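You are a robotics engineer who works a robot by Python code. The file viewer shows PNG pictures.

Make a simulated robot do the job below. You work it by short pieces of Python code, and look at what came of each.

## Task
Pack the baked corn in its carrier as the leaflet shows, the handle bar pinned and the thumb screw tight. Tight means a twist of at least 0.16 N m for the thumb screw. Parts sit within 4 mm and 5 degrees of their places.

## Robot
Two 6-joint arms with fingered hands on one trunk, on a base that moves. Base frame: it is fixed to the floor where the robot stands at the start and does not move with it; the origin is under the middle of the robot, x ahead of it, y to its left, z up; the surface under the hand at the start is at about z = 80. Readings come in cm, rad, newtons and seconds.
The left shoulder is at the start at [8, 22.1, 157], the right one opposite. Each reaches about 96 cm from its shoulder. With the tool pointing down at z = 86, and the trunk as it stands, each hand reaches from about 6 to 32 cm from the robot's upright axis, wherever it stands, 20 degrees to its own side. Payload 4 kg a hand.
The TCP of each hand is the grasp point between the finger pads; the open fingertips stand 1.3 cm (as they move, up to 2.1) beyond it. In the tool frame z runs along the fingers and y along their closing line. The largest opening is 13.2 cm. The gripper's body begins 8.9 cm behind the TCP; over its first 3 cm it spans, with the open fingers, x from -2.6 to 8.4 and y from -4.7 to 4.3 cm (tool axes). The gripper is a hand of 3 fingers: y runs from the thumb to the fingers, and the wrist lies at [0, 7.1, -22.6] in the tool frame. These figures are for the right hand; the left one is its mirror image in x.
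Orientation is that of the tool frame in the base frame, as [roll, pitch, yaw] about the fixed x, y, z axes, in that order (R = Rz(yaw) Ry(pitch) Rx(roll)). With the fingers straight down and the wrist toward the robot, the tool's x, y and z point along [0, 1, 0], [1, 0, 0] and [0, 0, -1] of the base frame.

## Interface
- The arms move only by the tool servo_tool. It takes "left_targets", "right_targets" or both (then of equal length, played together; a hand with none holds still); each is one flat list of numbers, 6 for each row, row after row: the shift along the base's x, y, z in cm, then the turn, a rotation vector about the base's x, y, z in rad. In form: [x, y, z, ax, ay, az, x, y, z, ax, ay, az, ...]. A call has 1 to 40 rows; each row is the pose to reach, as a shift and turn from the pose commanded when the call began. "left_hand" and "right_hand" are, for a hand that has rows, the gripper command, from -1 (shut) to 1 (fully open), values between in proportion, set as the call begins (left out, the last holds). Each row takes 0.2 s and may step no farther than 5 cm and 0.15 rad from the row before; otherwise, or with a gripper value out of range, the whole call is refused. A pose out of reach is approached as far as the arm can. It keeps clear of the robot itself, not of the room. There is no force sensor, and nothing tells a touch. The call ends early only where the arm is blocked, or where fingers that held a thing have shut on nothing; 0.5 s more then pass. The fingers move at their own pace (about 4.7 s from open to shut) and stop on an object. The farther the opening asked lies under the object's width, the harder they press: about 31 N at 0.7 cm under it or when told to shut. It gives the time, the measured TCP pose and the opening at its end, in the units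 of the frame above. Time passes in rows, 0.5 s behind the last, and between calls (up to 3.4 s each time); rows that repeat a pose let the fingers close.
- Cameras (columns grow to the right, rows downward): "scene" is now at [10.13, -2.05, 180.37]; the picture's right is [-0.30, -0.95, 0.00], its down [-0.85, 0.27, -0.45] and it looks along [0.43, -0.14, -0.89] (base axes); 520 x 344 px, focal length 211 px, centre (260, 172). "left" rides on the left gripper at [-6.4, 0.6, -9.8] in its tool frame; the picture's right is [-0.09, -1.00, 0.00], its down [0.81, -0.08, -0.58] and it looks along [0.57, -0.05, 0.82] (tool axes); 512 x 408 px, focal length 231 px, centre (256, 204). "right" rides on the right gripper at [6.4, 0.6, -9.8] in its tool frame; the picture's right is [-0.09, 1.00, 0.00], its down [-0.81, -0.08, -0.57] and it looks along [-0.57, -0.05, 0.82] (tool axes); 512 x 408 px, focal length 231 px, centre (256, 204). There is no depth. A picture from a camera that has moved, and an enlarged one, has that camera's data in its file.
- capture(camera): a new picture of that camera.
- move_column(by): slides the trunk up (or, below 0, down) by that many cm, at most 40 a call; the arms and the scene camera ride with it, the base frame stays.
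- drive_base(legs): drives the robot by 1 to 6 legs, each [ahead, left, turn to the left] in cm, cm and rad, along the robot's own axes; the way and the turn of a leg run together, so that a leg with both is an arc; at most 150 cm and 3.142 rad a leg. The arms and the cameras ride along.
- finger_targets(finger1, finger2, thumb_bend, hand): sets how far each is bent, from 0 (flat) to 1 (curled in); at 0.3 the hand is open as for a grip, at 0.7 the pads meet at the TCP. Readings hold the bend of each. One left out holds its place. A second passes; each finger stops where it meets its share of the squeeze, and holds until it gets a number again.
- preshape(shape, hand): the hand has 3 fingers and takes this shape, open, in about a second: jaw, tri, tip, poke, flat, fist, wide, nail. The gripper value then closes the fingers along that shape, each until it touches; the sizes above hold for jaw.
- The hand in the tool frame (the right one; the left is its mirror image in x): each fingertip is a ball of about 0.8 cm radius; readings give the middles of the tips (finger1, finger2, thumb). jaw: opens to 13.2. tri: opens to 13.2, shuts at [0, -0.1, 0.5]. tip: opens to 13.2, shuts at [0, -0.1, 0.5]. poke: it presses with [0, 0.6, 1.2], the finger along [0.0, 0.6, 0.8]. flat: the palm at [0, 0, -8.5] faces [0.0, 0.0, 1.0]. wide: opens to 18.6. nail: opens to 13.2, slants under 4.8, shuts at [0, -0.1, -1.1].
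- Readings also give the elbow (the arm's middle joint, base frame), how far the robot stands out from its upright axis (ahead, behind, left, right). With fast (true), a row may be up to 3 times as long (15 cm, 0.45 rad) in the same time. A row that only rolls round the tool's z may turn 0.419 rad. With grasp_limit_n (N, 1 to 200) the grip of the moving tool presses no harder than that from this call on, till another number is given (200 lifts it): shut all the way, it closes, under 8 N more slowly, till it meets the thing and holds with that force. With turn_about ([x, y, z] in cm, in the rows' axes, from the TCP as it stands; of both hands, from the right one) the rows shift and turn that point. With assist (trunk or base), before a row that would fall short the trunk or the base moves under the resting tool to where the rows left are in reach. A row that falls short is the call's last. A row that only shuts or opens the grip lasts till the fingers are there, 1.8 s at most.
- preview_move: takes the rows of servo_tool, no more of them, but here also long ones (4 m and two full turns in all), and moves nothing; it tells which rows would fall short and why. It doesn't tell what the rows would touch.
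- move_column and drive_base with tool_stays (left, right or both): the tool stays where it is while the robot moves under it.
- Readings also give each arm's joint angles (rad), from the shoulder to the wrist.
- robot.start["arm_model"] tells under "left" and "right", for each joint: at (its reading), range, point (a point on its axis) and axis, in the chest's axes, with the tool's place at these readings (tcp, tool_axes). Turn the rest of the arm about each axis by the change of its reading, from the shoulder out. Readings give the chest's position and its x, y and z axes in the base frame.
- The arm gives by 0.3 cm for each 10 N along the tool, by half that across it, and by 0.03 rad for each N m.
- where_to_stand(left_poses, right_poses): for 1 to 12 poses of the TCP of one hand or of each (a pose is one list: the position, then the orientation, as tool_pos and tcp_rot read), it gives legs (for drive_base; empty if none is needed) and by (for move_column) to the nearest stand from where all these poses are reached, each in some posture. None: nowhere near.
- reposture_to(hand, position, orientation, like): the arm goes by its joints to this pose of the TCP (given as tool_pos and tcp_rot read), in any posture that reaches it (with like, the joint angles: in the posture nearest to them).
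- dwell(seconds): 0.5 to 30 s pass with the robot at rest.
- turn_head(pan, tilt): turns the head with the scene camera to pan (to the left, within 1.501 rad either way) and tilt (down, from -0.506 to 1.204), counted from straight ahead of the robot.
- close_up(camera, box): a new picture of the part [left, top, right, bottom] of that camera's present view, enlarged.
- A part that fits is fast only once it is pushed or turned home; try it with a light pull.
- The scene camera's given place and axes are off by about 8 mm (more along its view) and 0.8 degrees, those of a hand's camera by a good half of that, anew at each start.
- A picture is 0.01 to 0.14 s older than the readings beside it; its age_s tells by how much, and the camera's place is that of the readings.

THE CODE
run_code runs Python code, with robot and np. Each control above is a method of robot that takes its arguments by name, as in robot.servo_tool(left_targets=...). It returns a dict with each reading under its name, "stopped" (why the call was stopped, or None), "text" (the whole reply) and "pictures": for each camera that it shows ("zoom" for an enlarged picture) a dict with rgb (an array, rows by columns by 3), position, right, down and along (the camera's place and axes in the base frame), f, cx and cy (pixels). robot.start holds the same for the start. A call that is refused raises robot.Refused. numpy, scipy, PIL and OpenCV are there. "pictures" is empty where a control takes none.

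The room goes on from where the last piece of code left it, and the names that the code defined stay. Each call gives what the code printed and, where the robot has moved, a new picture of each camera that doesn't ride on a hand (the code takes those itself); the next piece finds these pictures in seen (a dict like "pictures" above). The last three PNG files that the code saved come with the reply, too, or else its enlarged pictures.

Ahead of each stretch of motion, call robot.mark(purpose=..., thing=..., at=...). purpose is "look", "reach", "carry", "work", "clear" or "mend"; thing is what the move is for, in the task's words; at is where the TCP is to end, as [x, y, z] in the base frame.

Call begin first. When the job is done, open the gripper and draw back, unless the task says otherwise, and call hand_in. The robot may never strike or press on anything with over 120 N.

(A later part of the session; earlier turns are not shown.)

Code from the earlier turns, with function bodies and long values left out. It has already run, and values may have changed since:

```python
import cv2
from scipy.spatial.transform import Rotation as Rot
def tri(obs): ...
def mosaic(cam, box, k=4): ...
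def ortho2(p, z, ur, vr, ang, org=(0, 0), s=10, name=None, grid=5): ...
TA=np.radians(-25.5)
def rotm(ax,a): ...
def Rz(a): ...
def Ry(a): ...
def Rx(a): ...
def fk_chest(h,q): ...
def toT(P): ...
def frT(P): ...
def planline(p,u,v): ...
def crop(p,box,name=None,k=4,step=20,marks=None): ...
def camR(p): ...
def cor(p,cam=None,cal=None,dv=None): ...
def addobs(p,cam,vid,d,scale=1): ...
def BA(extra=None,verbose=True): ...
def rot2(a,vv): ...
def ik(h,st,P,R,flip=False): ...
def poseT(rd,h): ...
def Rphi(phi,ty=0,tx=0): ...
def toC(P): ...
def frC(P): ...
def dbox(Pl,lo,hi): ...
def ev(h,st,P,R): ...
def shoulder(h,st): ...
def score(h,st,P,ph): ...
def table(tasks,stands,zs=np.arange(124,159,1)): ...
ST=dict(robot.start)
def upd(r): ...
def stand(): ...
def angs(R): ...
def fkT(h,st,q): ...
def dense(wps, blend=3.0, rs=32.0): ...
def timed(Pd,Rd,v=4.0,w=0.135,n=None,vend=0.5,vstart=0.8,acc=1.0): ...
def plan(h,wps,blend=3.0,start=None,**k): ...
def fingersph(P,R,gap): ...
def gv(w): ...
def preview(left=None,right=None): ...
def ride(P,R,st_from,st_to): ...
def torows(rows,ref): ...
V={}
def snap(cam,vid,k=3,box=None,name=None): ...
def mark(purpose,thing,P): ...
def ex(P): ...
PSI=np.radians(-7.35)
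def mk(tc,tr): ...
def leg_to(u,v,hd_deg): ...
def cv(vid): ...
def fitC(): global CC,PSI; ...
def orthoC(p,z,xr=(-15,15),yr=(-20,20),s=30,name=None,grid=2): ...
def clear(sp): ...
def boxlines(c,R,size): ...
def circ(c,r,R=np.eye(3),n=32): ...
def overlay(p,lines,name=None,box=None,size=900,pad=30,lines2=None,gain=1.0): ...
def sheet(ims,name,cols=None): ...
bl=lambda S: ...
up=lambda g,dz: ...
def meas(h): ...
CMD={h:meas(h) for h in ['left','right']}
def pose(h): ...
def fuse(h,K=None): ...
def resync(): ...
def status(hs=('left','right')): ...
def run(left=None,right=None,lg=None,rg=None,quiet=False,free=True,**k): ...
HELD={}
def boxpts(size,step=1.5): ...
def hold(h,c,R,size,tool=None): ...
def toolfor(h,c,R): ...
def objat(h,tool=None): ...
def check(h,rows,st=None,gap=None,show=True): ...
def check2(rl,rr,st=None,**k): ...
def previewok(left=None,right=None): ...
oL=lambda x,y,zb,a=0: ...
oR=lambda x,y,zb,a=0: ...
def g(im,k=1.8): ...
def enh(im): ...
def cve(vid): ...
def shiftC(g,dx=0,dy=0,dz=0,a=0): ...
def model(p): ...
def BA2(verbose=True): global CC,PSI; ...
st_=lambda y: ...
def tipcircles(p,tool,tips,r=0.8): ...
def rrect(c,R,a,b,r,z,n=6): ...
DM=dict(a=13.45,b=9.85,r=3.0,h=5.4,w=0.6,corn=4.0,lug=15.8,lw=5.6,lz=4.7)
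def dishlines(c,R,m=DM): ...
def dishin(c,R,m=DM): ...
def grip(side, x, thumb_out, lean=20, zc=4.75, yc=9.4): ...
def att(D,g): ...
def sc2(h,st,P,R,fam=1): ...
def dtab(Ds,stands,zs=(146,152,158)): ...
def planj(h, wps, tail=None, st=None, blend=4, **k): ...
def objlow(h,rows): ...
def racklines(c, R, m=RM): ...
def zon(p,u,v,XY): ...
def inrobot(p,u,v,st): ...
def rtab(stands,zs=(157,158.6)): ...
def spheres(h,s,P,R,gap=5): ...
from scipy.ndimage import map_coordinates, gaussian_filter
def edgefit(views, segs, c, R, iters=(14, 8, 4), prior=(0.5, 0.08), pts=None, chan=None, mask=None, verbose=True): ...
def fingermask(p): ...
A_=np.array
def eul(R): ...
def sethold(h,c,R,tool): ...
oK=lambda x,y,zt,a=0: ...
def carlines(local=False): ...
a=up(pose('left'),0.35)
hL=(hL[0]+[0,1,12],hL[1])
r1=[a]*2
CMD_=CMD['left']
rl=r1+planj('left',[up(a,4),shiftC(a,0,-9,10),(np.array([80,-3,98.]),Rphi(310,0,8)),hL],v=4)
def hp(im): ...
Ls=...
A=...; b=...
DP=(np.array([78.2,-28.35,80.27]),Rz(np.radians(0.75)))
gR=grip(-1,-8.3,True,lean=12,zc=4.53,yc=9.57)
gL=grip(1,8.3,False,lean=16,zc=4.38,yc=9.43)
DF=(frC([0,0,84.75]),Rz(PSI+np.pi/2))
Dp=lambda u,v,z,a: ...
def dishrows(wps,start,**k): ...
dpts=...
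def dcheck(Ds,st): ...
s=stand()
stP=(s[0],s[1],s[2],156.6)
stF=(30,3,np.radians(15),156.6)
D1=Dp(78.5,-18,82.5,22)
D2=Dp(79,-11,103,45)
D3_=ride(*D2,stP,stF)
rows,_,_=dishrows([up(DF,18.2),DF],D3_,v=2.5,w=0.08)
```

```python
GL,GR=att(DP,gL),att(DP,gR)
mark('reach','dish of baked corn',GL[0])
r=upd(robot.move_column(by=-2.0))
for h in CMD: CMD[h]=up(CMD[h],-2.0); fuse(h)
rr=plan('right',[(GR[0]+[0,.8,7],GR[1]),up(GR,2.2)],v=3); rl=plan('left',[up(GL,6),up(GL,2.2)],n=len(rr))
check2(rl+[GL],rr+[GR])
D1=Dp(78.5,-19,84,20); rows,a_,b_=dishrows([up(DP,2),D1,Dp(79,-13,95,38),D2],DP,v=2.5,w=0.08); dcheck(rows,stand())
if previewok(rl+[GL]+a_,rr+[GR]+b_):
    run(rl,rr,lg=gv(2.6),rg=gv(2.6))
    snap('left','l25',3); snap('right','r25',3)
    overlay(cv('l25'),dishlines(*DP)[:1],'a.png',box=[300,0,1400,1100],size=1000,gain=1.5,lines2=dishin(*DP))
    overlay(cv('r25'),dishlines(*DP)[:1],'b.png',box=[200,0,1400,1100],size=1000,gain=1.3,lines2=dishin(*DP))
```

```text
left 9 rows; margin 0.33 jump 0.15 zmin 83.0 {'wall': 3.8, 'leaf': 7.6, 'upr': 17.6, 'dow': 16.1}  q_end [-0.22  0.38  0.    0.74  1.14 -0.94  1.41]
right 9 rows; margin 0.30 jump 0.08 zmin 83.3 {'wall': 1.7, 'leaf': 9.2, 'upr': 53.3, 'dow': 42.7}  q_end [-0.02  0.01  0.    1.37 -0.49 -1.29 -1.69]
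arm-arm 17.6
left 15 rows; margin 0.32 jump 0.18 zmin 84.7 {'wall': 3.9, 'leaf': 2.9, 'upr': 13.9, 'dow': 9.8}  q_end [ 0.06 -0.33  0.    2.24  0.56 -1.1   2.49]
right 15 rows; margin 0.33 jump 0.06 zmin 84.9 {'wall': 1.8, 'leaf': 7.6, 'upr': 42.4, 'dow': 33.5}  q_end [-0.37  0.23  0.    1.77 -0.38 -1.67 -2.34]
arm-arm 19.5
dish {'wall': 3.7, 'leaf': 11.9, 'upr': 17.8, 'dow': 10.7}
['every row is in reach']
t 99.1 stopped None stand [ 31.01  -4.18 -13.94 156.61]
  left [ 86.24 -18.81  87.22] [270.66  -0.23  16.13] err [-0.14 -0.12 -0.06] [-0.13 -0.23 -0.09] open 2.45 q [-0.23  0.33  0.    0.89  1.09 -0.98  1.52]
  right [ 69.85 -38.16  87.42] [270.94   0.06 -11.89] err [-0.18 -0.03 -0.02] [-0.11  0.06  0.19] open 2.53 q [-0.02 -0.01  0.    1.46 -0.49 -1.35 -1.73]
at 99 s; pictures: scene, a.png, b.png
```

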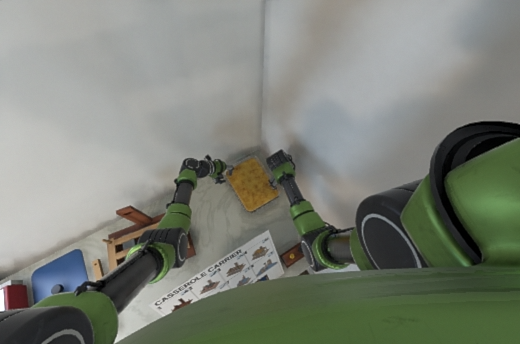

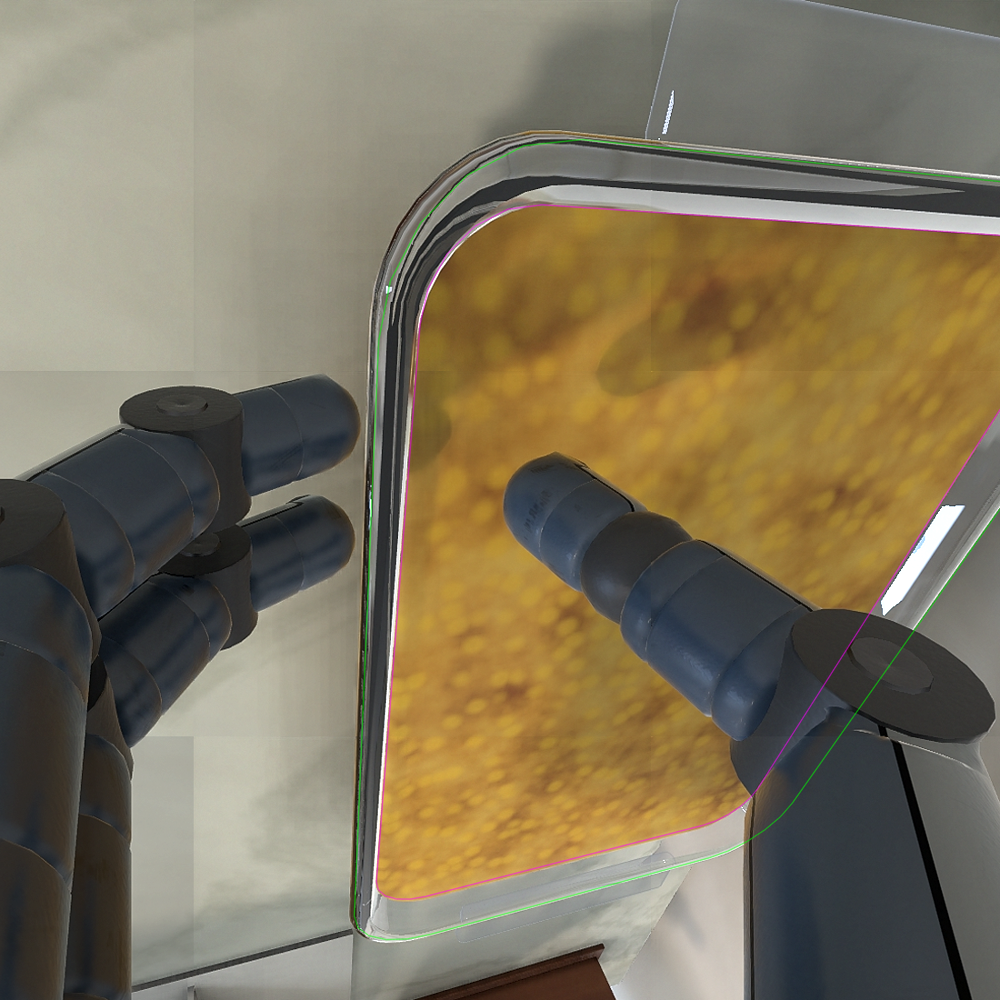

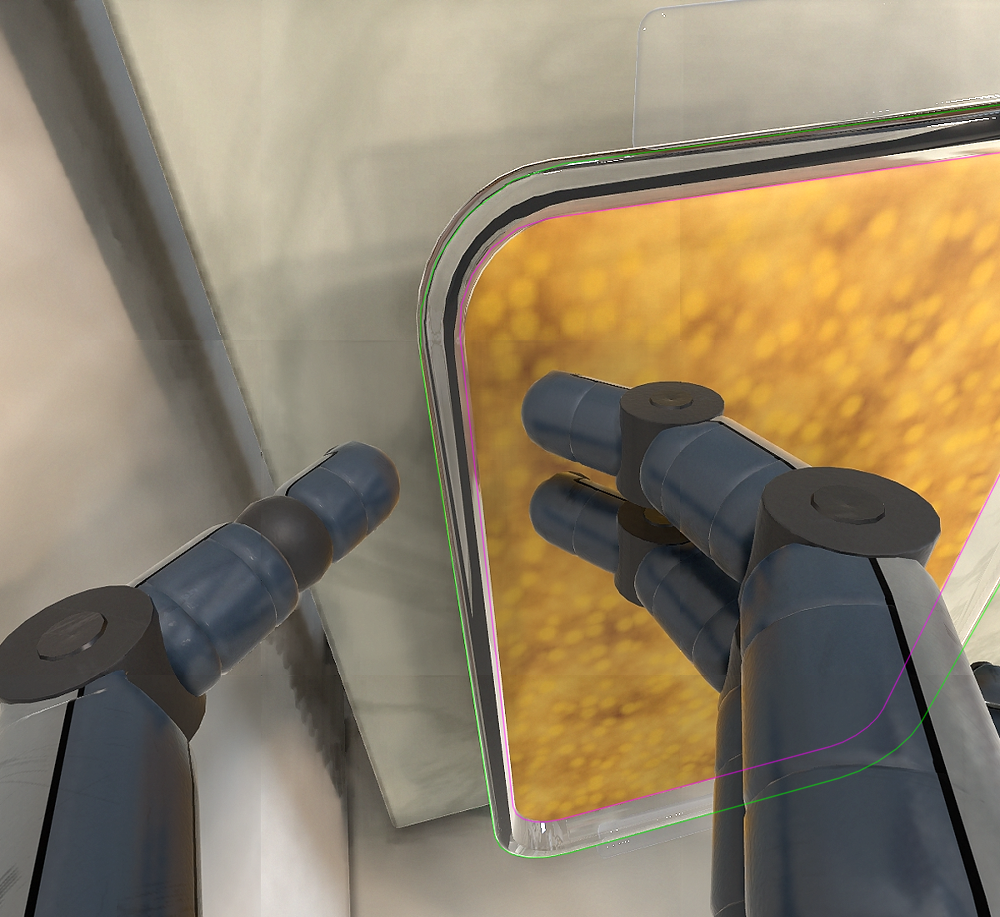

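```python
GL=(GL[0]+[0,0.06,0],GL[1])
run(plan('left',[GL],v=1,vend=0.2),plan('right',[GR],v=1,vend=0.2),free=False)
run([GL]*2,[GR]*2,lg=-1,rg=-1,free=False,grasp_limit_n=200)
print(ST['left_fingertips'],ST['right_fingertips'])
snap('left','l26',3); snap('right','r26',3)
overlay(cv('l26'),dishlines(*DP)[:1],'a.png',box=[400,100,1200,1100],size=1000,gain=1.5,lines2=dishin(*DP))
overlay(cv('r26'),dishlines(*DP)[:1],'b.png',box=[400,100,1200,1100],size=1000,gain=1.3,lines2=dishin(*DP));
```

```text
t 100.5 stopped None stand [ 31.01  -4.18 -13.94 156.61]
  left [ 86.25 -18.73  85.11] [270.66  -0.23  16.13] err [-0.13 -0.11  0.03] [-0.13 -0.23 -0.09] open 2.45 q [-0.22  0.38  0.    0.74  1.15 -0.94  1.41]
  right [ 70.03 -38.07  85.25] [270.94   0.06 -11.84] err [0.   0.05 0.01] [-0.16  0.05  0.19] open 2.53 q [-0.02  0.01  0.    1.37 -0.5  -1.29 -1.69]
t 102.2 stopped None stand [ 30.86  -4.15 -13.95 156.56]
  left [ 86.38 -18.8   85.22] [270.71   0.17  16.19] err [ 0.01 -0.18  0.14] [-0.19  0.17 -0.04] open 0.3 q [-0.22  0.39  0.    0.74  1.15 -0.94  1.41]
  right [ 70.19 -38.19  85.46] [270.71   0.17 -12.3 ] err [ 0.16 -0.07  0.22] [ 0.29  0.18 -0.04] open 0.4 q [-0.01  0.02  0.    1.37 -0.49 -1.29 -1.7 ]
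[[-1.12, 0.96, 0.68], [1.23, 1.01, 0.47], [0.01, -0.65, 0.27]] [[1.2, 0.99, 0.52], [-1.21, 1.01, 0.5], [0.01, -0.73, 0.29]]
at 102 s; pictures: scene, a.png, b.png
```

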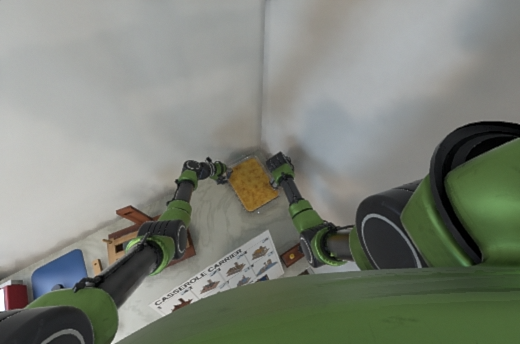

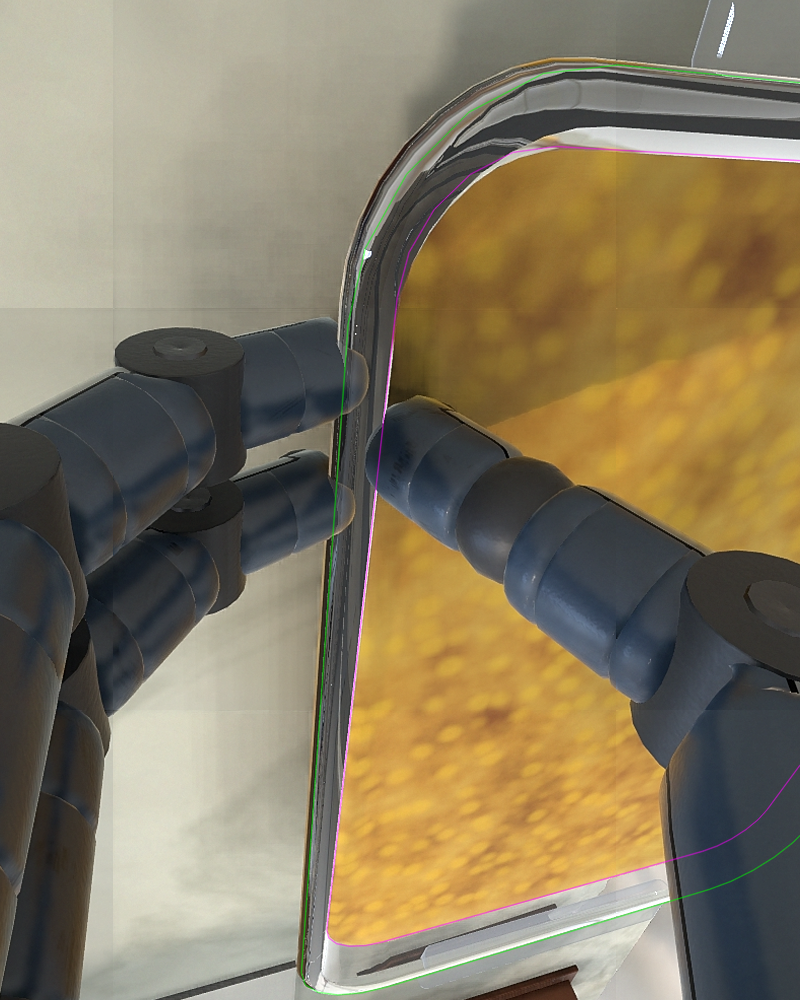

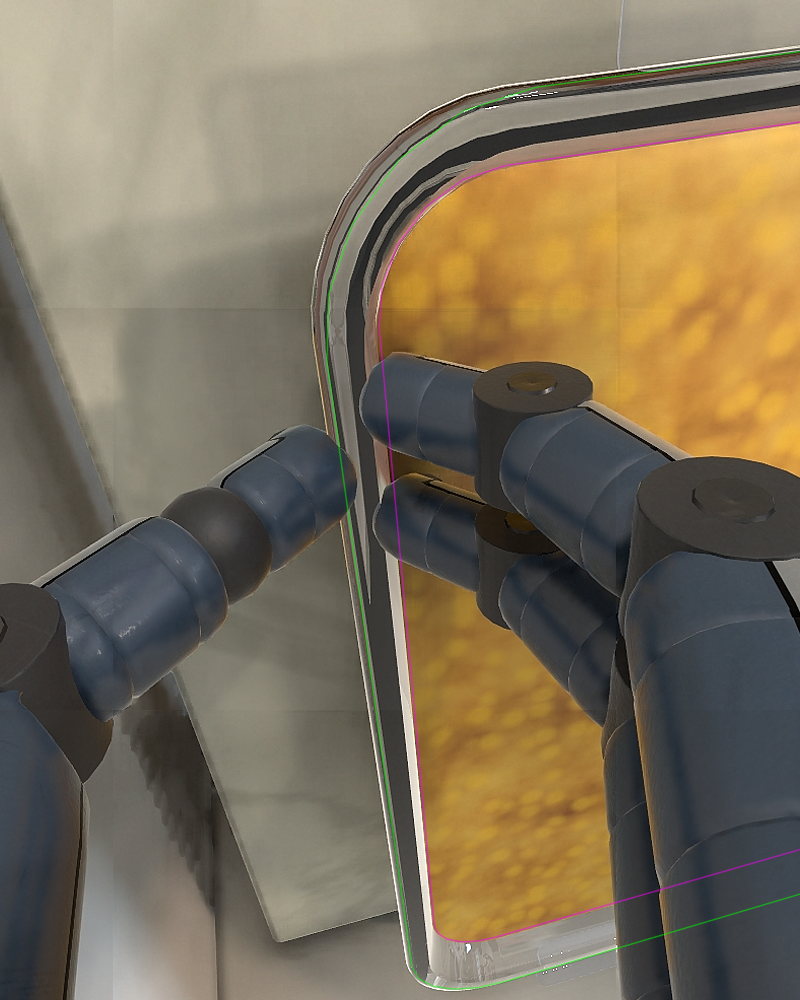

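```python
inv=lambda D,g:(D[1].T@(g[0]-D[0]),D[1].T@g[1])
gL,gR=inv(DP,pose('left')),inv(DP,pose('right')); DC=DP
def dmove(Ds,free=False,**k):
    global DC
    r=run([att(D,gL) for D in Ds],[att(D,gR) for D in Ds],free=free,**k); DC=Ds[-1]; return r
mark('carry','dish of baked corn',att(DF,gL)[0])
dmove([up(DP,z) for z in(.2,.45,.7,1.0,1.25,1.4)])
print(ST['left_fingertips'],ST['right_fingertips'])
snap('left','l27',3); snap('right','r27',3); snap('scene','s27',8,[215,148,290,220])
ych=lambda a:((a[...,0]-a[...,2])[...,None])
cseg=dishin(np.zeros(3),np.eye(3))
def dishfit(vs,D,show=None):
    ps=[cv(v) for v in vs]; segs=[]
    for p in ps:
        o=D[1].T@(toT(p['position'])-D[0]); L=rrect([0,0,0],np.eye(3),12.45,8.95,2.15,4.03); sg=[]
        for a,b in zip(L[:-1],L[1:]):
            t=(b-a)/np.linalg.norm(b-a); n=np.array([t[1],-t[0],0]); d=o-(a+b)/2
            if d@n/d[2]<0.27: sg.append(A_([a,b]))
        segs.append(sg)
    return edgefit(ps,segs,*D,iters=(20,10,5),chan=ych,mask=[fingermask(p) if p['cam']!='scene' else None for p in ps],prior=(0.7,0.05))
for v,D in [('l26',DP),('l27',DC),('r26',DP),('r27',DC)]:
    c,R=dishfit([v],D); print(v,c.round(2),eul(R),'camera in dish',(R.T@(toT(cv(v)['position'])-c)).round(2))
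sheet([crop(V[v],[560,300,1000,800],k=1.7,step=0) for v in ['l26','l27','r26','r27']],'a.png',2)
```

```text
t 104.1 stopped None stand [ 31.12  -4.2  -13.94 156.63]
  left [ 86.17 -18.77  86.4 ] [270.71   0.34  15.85] err [-0.21 -0.15 -0.08] [ 0.15  0.35 -0.04] open 0.27 q [-0.22  0.34  0.    0.85  1.09 -0.97  1.5 ]
  right [ 70.06 -38.12  86.34] [270.94   0.06 -12.24] err [ 0.03 -0.   -0.3 ] [0.24 0.06 0.19] open 0.15 q [-0.02  0.    0.    1.42 -0.49 -1.32 -1.71]
[[-1.12, 0.96, 0.68], [1.23, 1.01, 0.47], [-0.03, -0.77, 0.32]] [[1.21, 0.39, 0.26], [-1.28, 0.38, 0.32], [-0.05, -0.55, 0.2]]
edgefit n [80] median res 0.03 d [-0.06 -0.04 -0.05] [ 0.03  0.14 -0.06]
l26 [ 78.14 -28.39  80.22] [0.03 0.14 0.69] camera in dish [13.68 12.69 13.94]
edgefit n [50] median res 0.16 d [0.55 0.35 0.89] [ 1.61 -5.34  0.06]
l27 [ 78.75 -28.    82.56] [ 1.54 -5.37  0.74] camera in dish [14.08 12.54 11.14]
edgefit n [120] median res 0.05 d [ 0.03 -0.09 -0.01] [-0.33 -0.06 -0.03]
r26 [ 78.23 -28.44  80.26] [-0.33 -0.06  0.72] camera in dish [-14.35 -11.1   14.87]
edgefit n [121] median res 0.12 d [ 0.04  0.12 -0.79] [ 1.32 -1.05  0.22]
r27 [ 78.24 -28.23  80.88] [ 1.31 -1.07  0.96] camera in dish [-14.14 -10.67  15.68]
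at 104 s; pictures: scene, a.png
```

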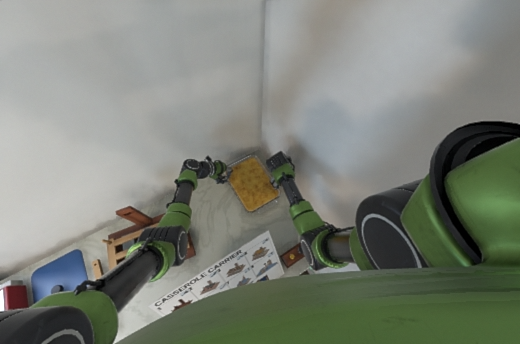

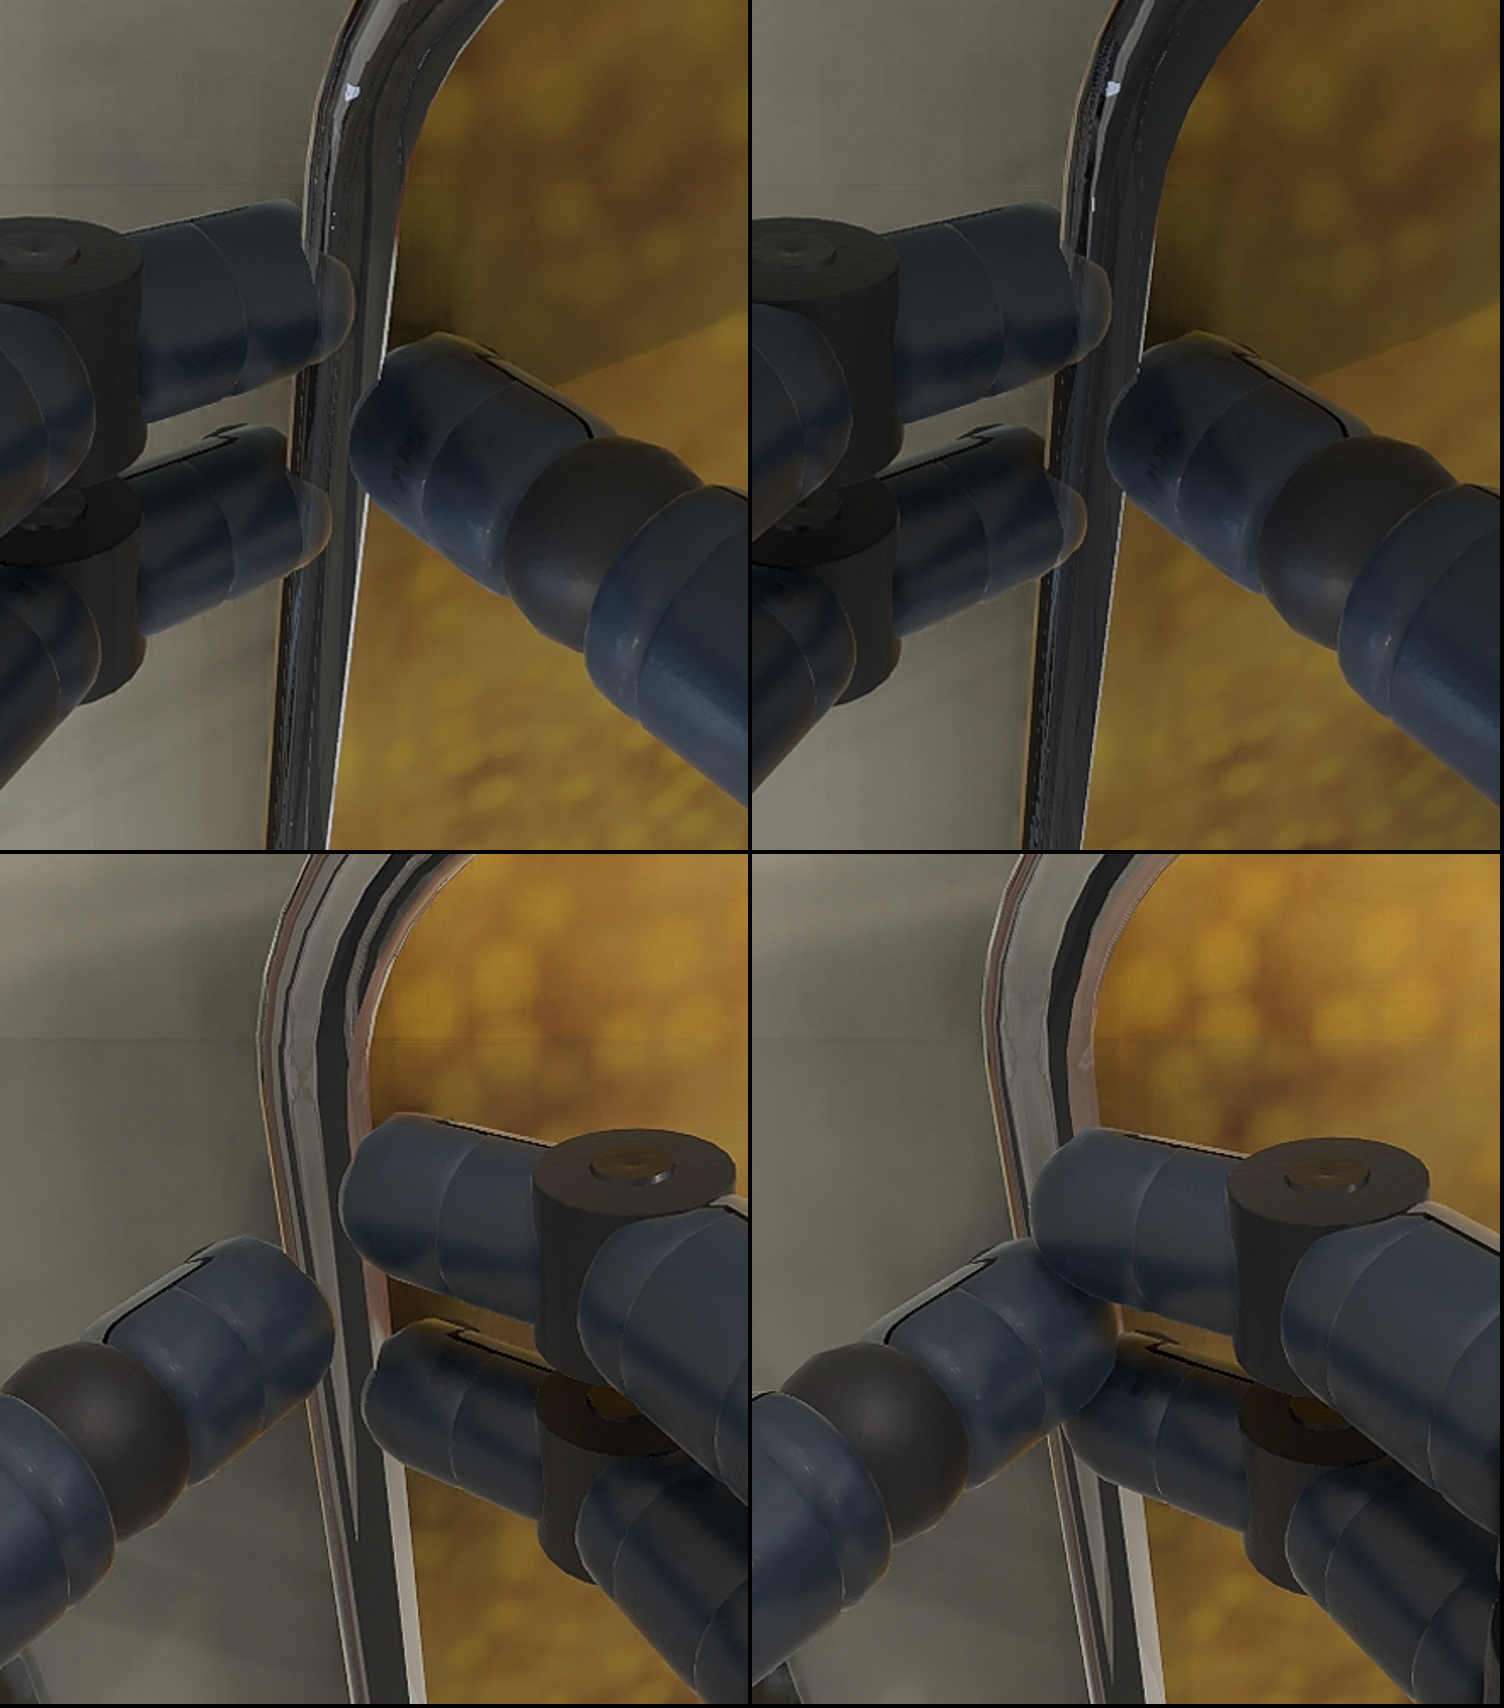

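```python
def gripR(lean,yin=8.55,zin=85.1-80.27):
    R=Rx(np.radians(lean))@Rphi(-90)
    return np.array([-8.2,-yin,zin])-R@[0,1.0,0.5],R
gRold=gR
print('old',gRold[0],'model at 12',gripR(12)[0], 'thumb at 30',gripR(30)[0]+gripR(30)[1]@[0,-.73,.29])
g30=gripR(30)
for b in [(u,v,hd) for u in (30,33) for v in (0,4,8) for hd in (10,20)]:
    line=str(b)
    for z in (150,153,156.6):
        st=(b[0],b[1],np.radians(b[2]),z)
        line+=' |z%d R %.1f L %.1f'%(z,min(sc2('right',st,*att(D,g30)) for D in(DF,up(DF,18))),min(sc2('left',st,*att(D,gL)) for D in(DF,up(DF,18))))
    print(line)
c,R=dishfit(['r27','s27'],(DP[0]+[0,.1,.6],Rot.from_euler('xyz',[1.8,-1.5,.9],degrees=True).as_matrix())); print(c,eul(R))
```

```text
old [-8.3   -9.664  4.97 ] model at 12 [-8.2   -9.632  5.111] thumb at 30 [ -8.2   -10.153   4.147]
(30, 0, 10) |z150 R 6.3 L 4.6 |z153 R 2.3 L 6.6 |z156 R -9.0 L 7.1
(30, 0, 20) |z150 R 3.8 L 7.0 |z153 R 6.0 L 7.4 |z156 R 7.1 L 7.7
(30, 4, 10) |z150 R 5.0 L 3.4 |z153 R 7.1 L 5.5 |z156 R 0.3 L 8.0
(30, 4, 20) |z150 R 2.8 L 5.9 |z153 R 5.1 L 7.9 |z156 R 7.1 L 8.0
(30, 8, 10) |z150 R 4.1 L 2.6 |z153 R 6.3 L 4.7 |z156 R 7.1 L 7.5
(30, 8, 20) |z150 R 2.1 L 3.8 |z153 R 4.4 L 4.7 |z156 R 7.1 L 5.8
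(33, 0, 10) |z150 R 4.6 L 2.9 |z153 R 6.9 L 5.0 |z156 R 1.2 L 6.6
(33, 0, 20) |z150 R 2.5 L 5.1 |z153 R 4.7 L 7.0 |z156 R 7.1 L 7.3
(33, 4, 10) |z150 R 3.5 L 1.7 |z153 R 5.8 L 3.8 |z156 R 7.1 L 6.6
(33, 4, 20) |z150 R 1.6 L 4.0 |z153 R 3.9 L 6.0 |z156 R 6.7 L 8.0
(33, 8, 10) |z150 R 2.7 L 0.9 |z153 R 4.9 L 3.1 |z156 R 7.1 L 5.9
(33, 8, 20) |z150 R 0.9 L 3.3 |z153 R 3.3 L 5.3 |z156 R 6.2 L 6.8
edgefit n [123, 169] median res 0.52 d [ 0.03 -0.02  0.05] [-0.7   0.53  0.04]
[ 78.226 -28.266  80.922] [ 1.1  -0.96  0.96]
at 104 s; pictures: none, as the robot has not moved
```

```python
def thumbat(lean,y,z):
    R=Rx(np.radians(lean))@Rphi(-90); return np.array([-8.2,-y,z])-R@[0,-1.9,0.36],R
mark('mend','dish of baked corn',att(DP,thumbat(12,11.15,4.45))[0]+[0,5.5,0])
t0=att(DP,thumbat(12,11.15,4.45)); print(t0[0],pose('right')[0])
rl=[att(up(DP,z),gL) for z in(1.2,.9,.6,.35,.2,.12)]
pr0=pose('right'); rr=[pr0]*3+plan('right',[(np.r_[t0[0][:2],pr0[0][2]-.3],t0[1]),t0],n=4,blend=0)
check2(rl,rr,gap=2)
run(rl,rr,rg=gv(2.0),free=False)
DPb=(DP[0]+[0,5.5,0],DP[1]); ss=np.array([.03,.1,.22,.38,.55,.72,.86,.96,1.0])
rl=[att((DP[0]+[0,5.5*s,.12],DP[1]),gL) for s in ss]
rr=[att((DP[0]+[0,5.5*s,0],DP[1]),thumbat(12+18*s,10.85,4.45-.3*s)) for s in ss]
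check2(rl,rr,gap=2)
run(rl,rr,free=False)
snap('left','l28',3); snap('right','r28',3); snap('scene','s28',8,[205,148,285,225])
c,R=dishfit(['r28','s28','l28'],DPb); print(c,eul(R)); print(ST['left_fingertips'],ST['right_fingertips'])
sheet([overlay(cv('l28'),dishlines(c,R)[:1],box=[400,100,1200,1100],size=900,gain=1.5,lines2=dishin(c,R)),overlay(cv('r28'),dishlines(c,R)[:1],box=[400,100,1200,1100],size=900,gain=1.3,lines2=dishin(c,R))],'a.png')
```

```text
[ 70.123 -37.823  85.467] [ 70.027 -38.121  86.64 ]
left 6 rows; margin 0.34 jump 0.02 zmin 83.3 {'wall': 3.8, 'leaf': 10.0, 'upr': 18.8, 'dow': 16.1}  q_end [-0.22  0.38  0.    0.76  1.13 -0.95  1.42]
right 7 rows; margin 0.68 jump 0.01 zmin 83.7 {'wall': 1.7, 'leaf': 9.1, 'upr': 53.3, 'dow': 44.1}  q_end [-0.03  0.01  0.    1.38 -0.49 -1.3  -1.69]
arm-arm 18.9
t 105.9 stopped None stand [ 31.09  -4.14 -13.94 156.5 ]
  left [ 86.37 -18.59  85.23] [270.83   0.23  16.19] err [-0.01  0.04  0.03] [-0.19  0.23  0.08] open 0.24 q [-0.22  0.38  0.    0.76  1.14 -0.95  1.43]
  right [ 70.13 -37.82  85.55] [270.89   0.29 -12.07] err [0.01 0.   0.08] [0.06 0.29 0.14] open 2.14 q [-0.02  0.01  0.    1.38 -0.49 -1.3  -1.69]
left 9 rows; margin 0.35 jump 0.02 zmin 83.3 {'wall': 3.8, 'leaf': 8.4, 'upr': 15.4, 'dow': 12.9}  q_end [-0.11  0.29  0.    0.89  1.09 -1.06  1.42]
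right 9 rows; margin 0.67 jump 0.05 zmin 83.4 {'wall': 2.3, 'leaf': 9.0, 'upr': 52.0, 'dow': 39.4}  q_end [ 0.02  0.03  0.    1.35 -0.17 -1.34 -1.81]
arm-arm 18.7
t 108.1 stopped None stand [ 31.31  -4.25 -13.94 156.5 ]
  left [ 86.23 -13.31  85.36] [270.94   0.23  16.19] err [-0.14 -0.19  0.16] [-0.19  0.23  0.19] open 0.21 q [-0.11  0.28  0.    0.9   1.09 -1.06  1.42]
  right [ 70.11 -32.34  85.66] [270.94   0.06 -30.11] err [-0.01  0.   -0.02] [0.11 0.06 0.19] open 2.06 q [ 0.02  0.03  0.    1.35 -0.17 -1.33 -1.82]
edgefit n [77, 167, 70] median res 0.45 d [ 0.38 -0.36  0.03] [ 0.12 -0.32  2.08]
[ 78.584 -23.213  80.303] [ 0.11 -0.32  2.83]
[[-1.12, 0.96, 0.68], [1.26, 0.96, 0.49], [-0.03, -0.77, 0.32]] [[1.23, 1.81, 0.47], [-1.17, 1.79, 0.52], [0.02, -2.06, 0.52]]
at 108 s; pictures: scene, a.png
```

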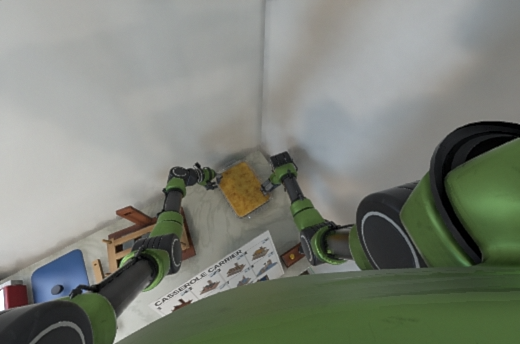

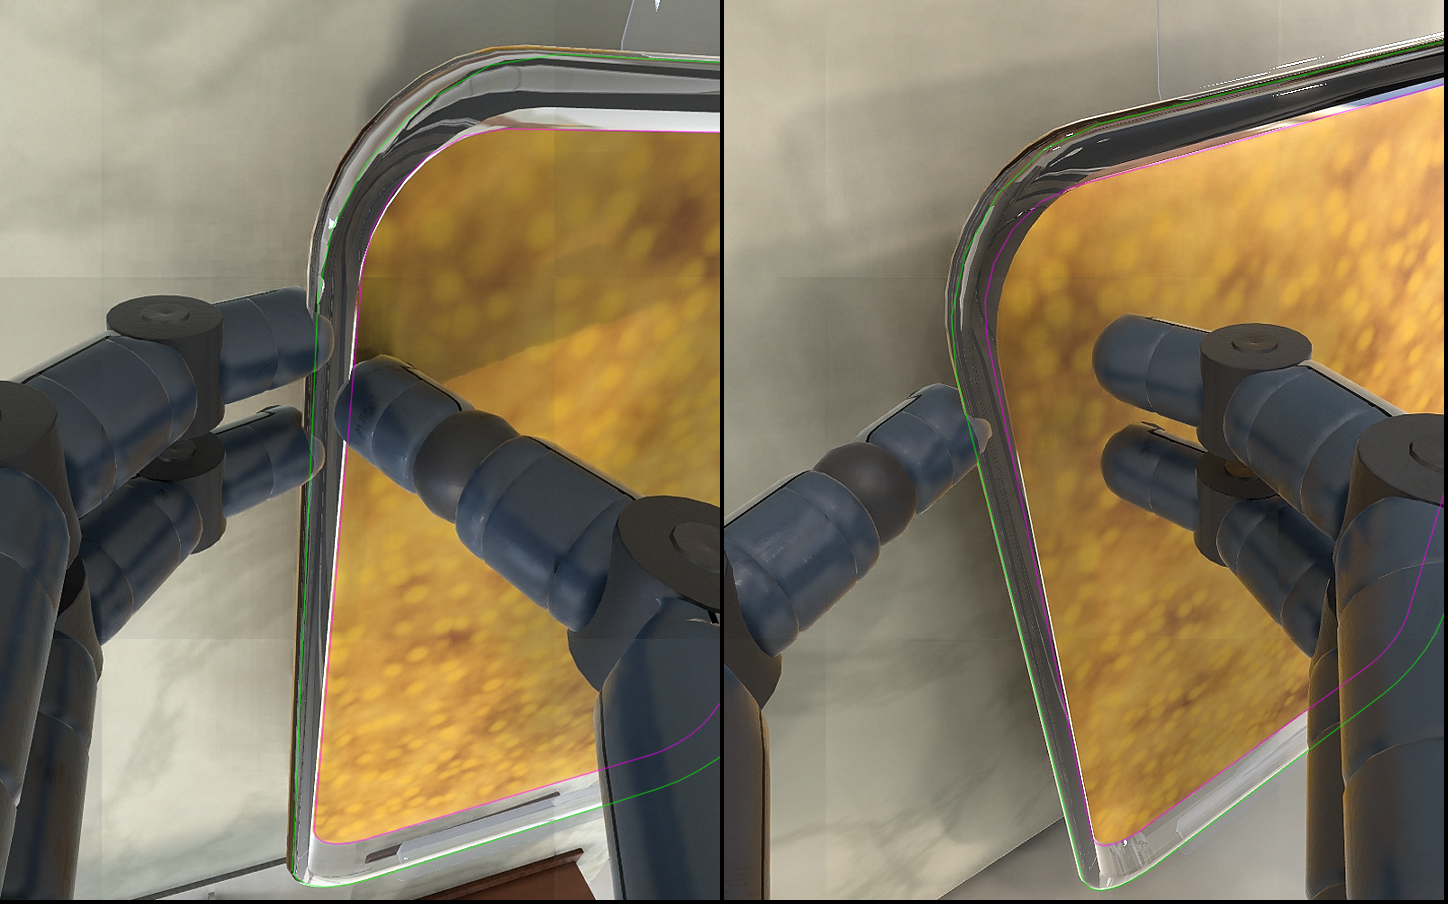

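```python
DP=(np.array([78.58,-23.21,80.27]),Rz(np.radians(2.8)))
GR=att(DP,gripR(30,yin=8.62,zin=4.78)); GL=(pose('left')[0]+[-.05,-.08,-.05],Rz(np.radians(1.9))@pose('left')[1]); print(GR[0],pose('right')[0])
rr=plan('right',[GR],n=3); rl=plan('left',[GL],n=3); check2(rl,rr,gap=1)
run(rl,rr,free=False)
run([GL]*2,[GR]*2,rg=-1,free=False); print(ST['left_fingertips'],ST['right_fingertips'])
snap('left','l29',3); snap('right','r29',3)
sheet([crop(V[v],[560,300,1000,800],k=1.7,step=0) for v in ['l29','r29']],'a.png',2)
c,R=dishfit(['r29','l29'],DP); print(c,eul(R))
```

```text
[ 70.865 -33.335  84.983] [ 70.124 -32.341  85.682]
left 3 rows; margin 0.50 jump 0.01 zmin 83.4 {'wall': 3.8, 'leaf': 7.8, 'upr': 15.5, 'dow': 12.8}  q_end [-0.12  0.26  0.    0.93  1.09 -1.03  1.45]
right 3 rows; margin 0.68 jump 0.02 zmin 83.0 {'wall': 2.5, 'leaf': 9.7, 'upr': 52.7, 'dow': 40.2}  q_end [ 0.04  0.06  0.    1.3  -0.17 -1.3  -1.86]
arm-arm 20.1
t 109.1 stopped None stand [ 31.29  -4.2  -13.94 156.51]
  left [ 86.21 -13.3   85.36] [272.55   0.17  16.13] err [-0.12 -0.1   0.21] [-0.14  0.17 -0.1 ] open 0.2 q [-0.12  0.27  0.    0.92  1.09 -1.03  1.44]
  right [ 70.94 -33.43  84.9 ] [272.78   0.11 -30.29] err [ 0.08 -0.1  -0.08] [ 0.28  0.13 -0.02] open 2.11 q [ 0.04  0.07  0.    1.28 -0.17 -1.3  -1.86]
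t 111.4 stopped None stand [ 31.15  -4.1  -13.94 156.65]
  left [ 86.16 -13.19  85.38] [272.55   0.17  16.13] err [-0.16  0.02  0.23] [-0.14  0.17 -0.1 ] open 0.17 q [-0.12  0.27  0.    0.92  1.09 -1.03  1.45]
  right [ 70.84 -33.2   84.85] [272.78   0.11 -30.4 ] err [-0.02  0.14 -0.13] [ 0.39  0.13 -0.02] open 0.68 q [ 0.04  0.07  0.    1.28 -0.16 -1.29 -1.87]
[[-1.14, 0.87, 0.57], [1.25, 1.06, 0.5], [-0.03, -0.77, 0.32]] [[1.21, 1.12, 0.34], [-1.15, 1.16, 0.32], [0.03, -0.67, 0.19]]
edgefit n [75, 88] median res 0.77 d [-0.08  0.15 -0.03] [-0.27  0.02  0.35]
[ 78.501 -23.06   80.243] [-0.27  0.03  3.15]
at 111 s; pictures: scene, a.png
```

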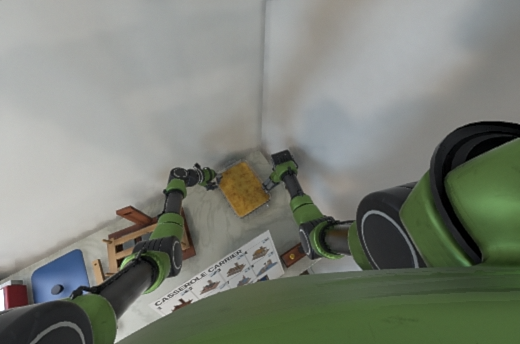

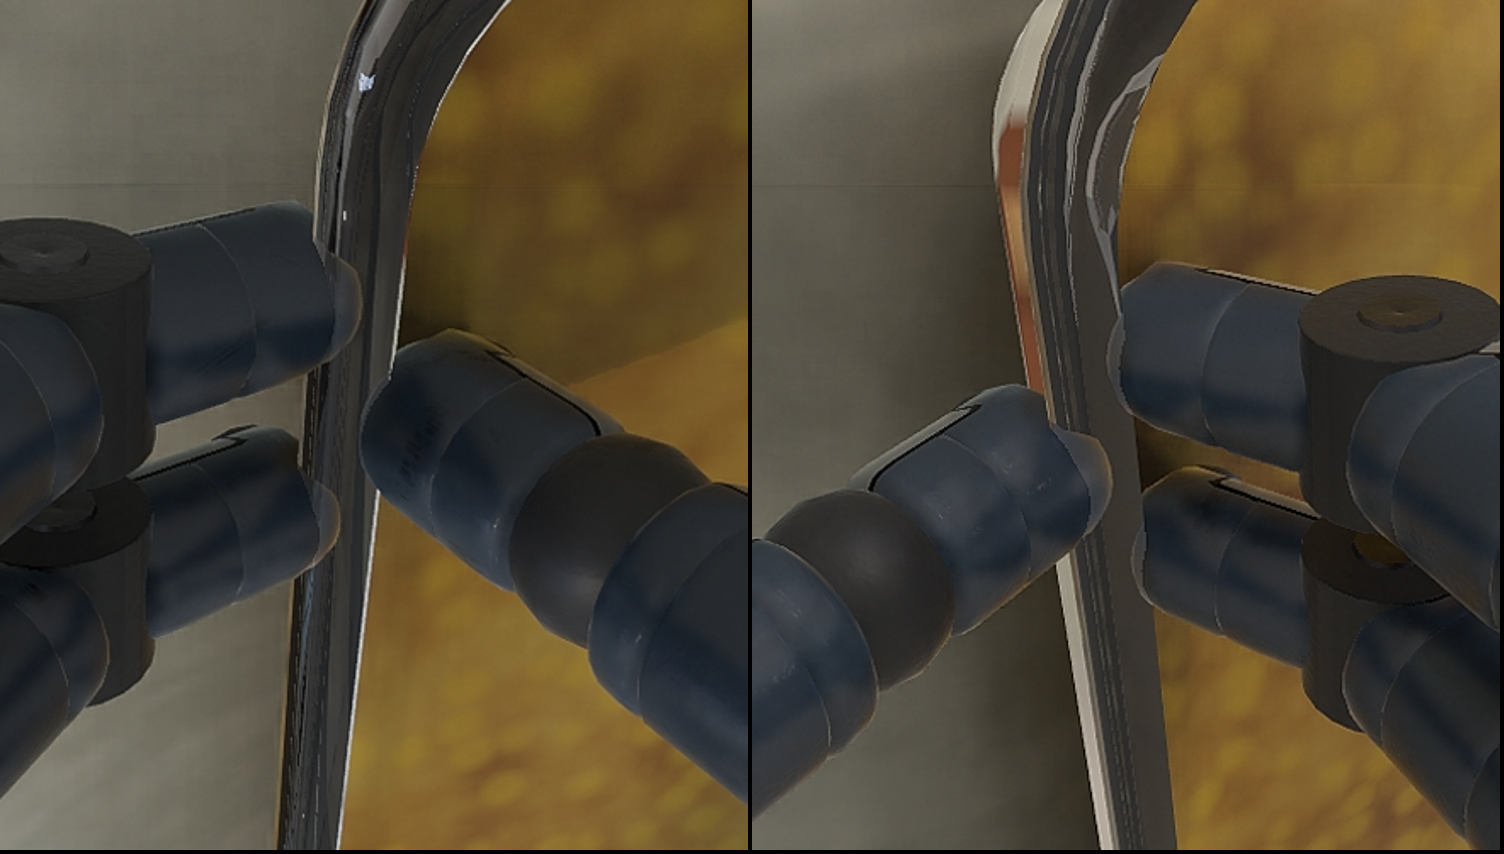

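```python
DP=(np.array([78.52,-23.1,80.27]),Rz(np.radians(3.0)))
def gripL(lean,yin=8.62,zin=4.8):
    R=Rx(np.radians(-lean))@Rphi(-90); return np.array([8.2,yin,zin])-R@[0,-.72,.28],R
GL=att(DP,gripL(22)); print(GL[0],pose('left')[0],meas('left')[0])
a=up(pose('left'),.1); rl=[a]*3+plan('left',[GL],n=3,start=a); check('left',rl,gap=2)
run(rl,lg=gv(2.0),free=False)
run([GL]*2,lg=-1,free=False); print(ST['left_fingertips'],ST['right_fingertips'])
snap('left','l30',3); snap('right','r30',3)
gL,gR=inv(DP,pose('left')),inv(DP,pose('right')); DC=DP
mark('carry','dish of baked corn',att(DF,gL)[0])
dmove([up(DP,z) for z in(.2,.45,.7,1.0,1.25,1.4)])
print(ST['left_fingertips'],ST['right_fingertips'])
snap('left','l31',3); snap('right','r31',3); snap('scene','s31',8,[205,148,285,225])
sheet([crop(V[v],[600,350,960,700],k=2,step=0) for v in ['l30','l31','r30','r31']],'a.png',2)
c,R=dishfit(['r31','l31','s31'],DC); print(c,eul(R))
```

```text
[ 86.217 -13.291  85.06 ] [ 86.324 -13.208  85.153] [ 86.162 -13.191  85.38 ]
left 6 rows; margin 0.44 jump 0.06 zmin 83.0 {'wall': 3.9, 'leaf': 8.0, 'upr': 13.4, 'dow': 10.5}  q_end [-0.08  0.27  0.    0.85  1.24 -1.06  1.31]
t 113.1 stopped None stand [ 30.97  -4.1  -13.95 156.57]
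  left [ 86.25 -13.29  85.13] [272.89   0.17  22.15] err [0.04 0.   0.07] [-0.16  0.16 -0.11] open 1.96 q [-0.08  0.27  0.    0.86  1.24 -1.06  1.31]
t 115.4 stopped None stand [ 31.01  -4.18 -13.95 156.57]
  left [ 86.1  -13.36  85.06] [273.06   0.06  22.26] err [-0.12 -0.06  0.  ] [-0.27  0.04  0.06] open 0.46 q [-0.08  0.27  0.    0.86  1.24 -1.06  1.31]
[[-1.21, 1.04, 0.52], [1.13, 1.07, 0.54], [0.04, -0.67, 0.15]] [[1.21, 1.12, 0.34], [-1.15, 1.16, 0.32], [0.03, -0.67, 0.19]]
t 117.0 stopped None stand [ 31.27  -4.23 -13.94 156.58]
  left [ 86.07 -13.39  86.49] [273.06   0.34  22.15] err [-0.15 -0.1   0.03] [-0.17  0.34  0.06] open 0.43 q [-0.08  0.24  0.    0.96  1.2  -1.08  1.38]
  right [ 70.82 -33.41  86.42] [272.61   0.06 -30.17] err [-0.05 -0.07  0.04] [ 0.17  0.07 -0.2 ] open 0.64 q [ 0.04  0.05  0.    1.35 -0.17 -1.34 -1.87]
[[-1.21, 1.04, 0.52], [1.13, 1.07, 0.54], [-0.03, -0.72, 0.33]] [[1.2, 1.01, 0.44], [-1.15, 0.96, 0.38], [0.03, -0.67, 0.19]]
edgefit n [72, 97, 170] median res 0.86 d [-0.19 -0.21  0.  ] [-0.55  0.46  0.45]
[ 78.333 -23.307  81.672] [-0.52  0.49  3.45]
at 117 s; pictures: scene, a.png
```

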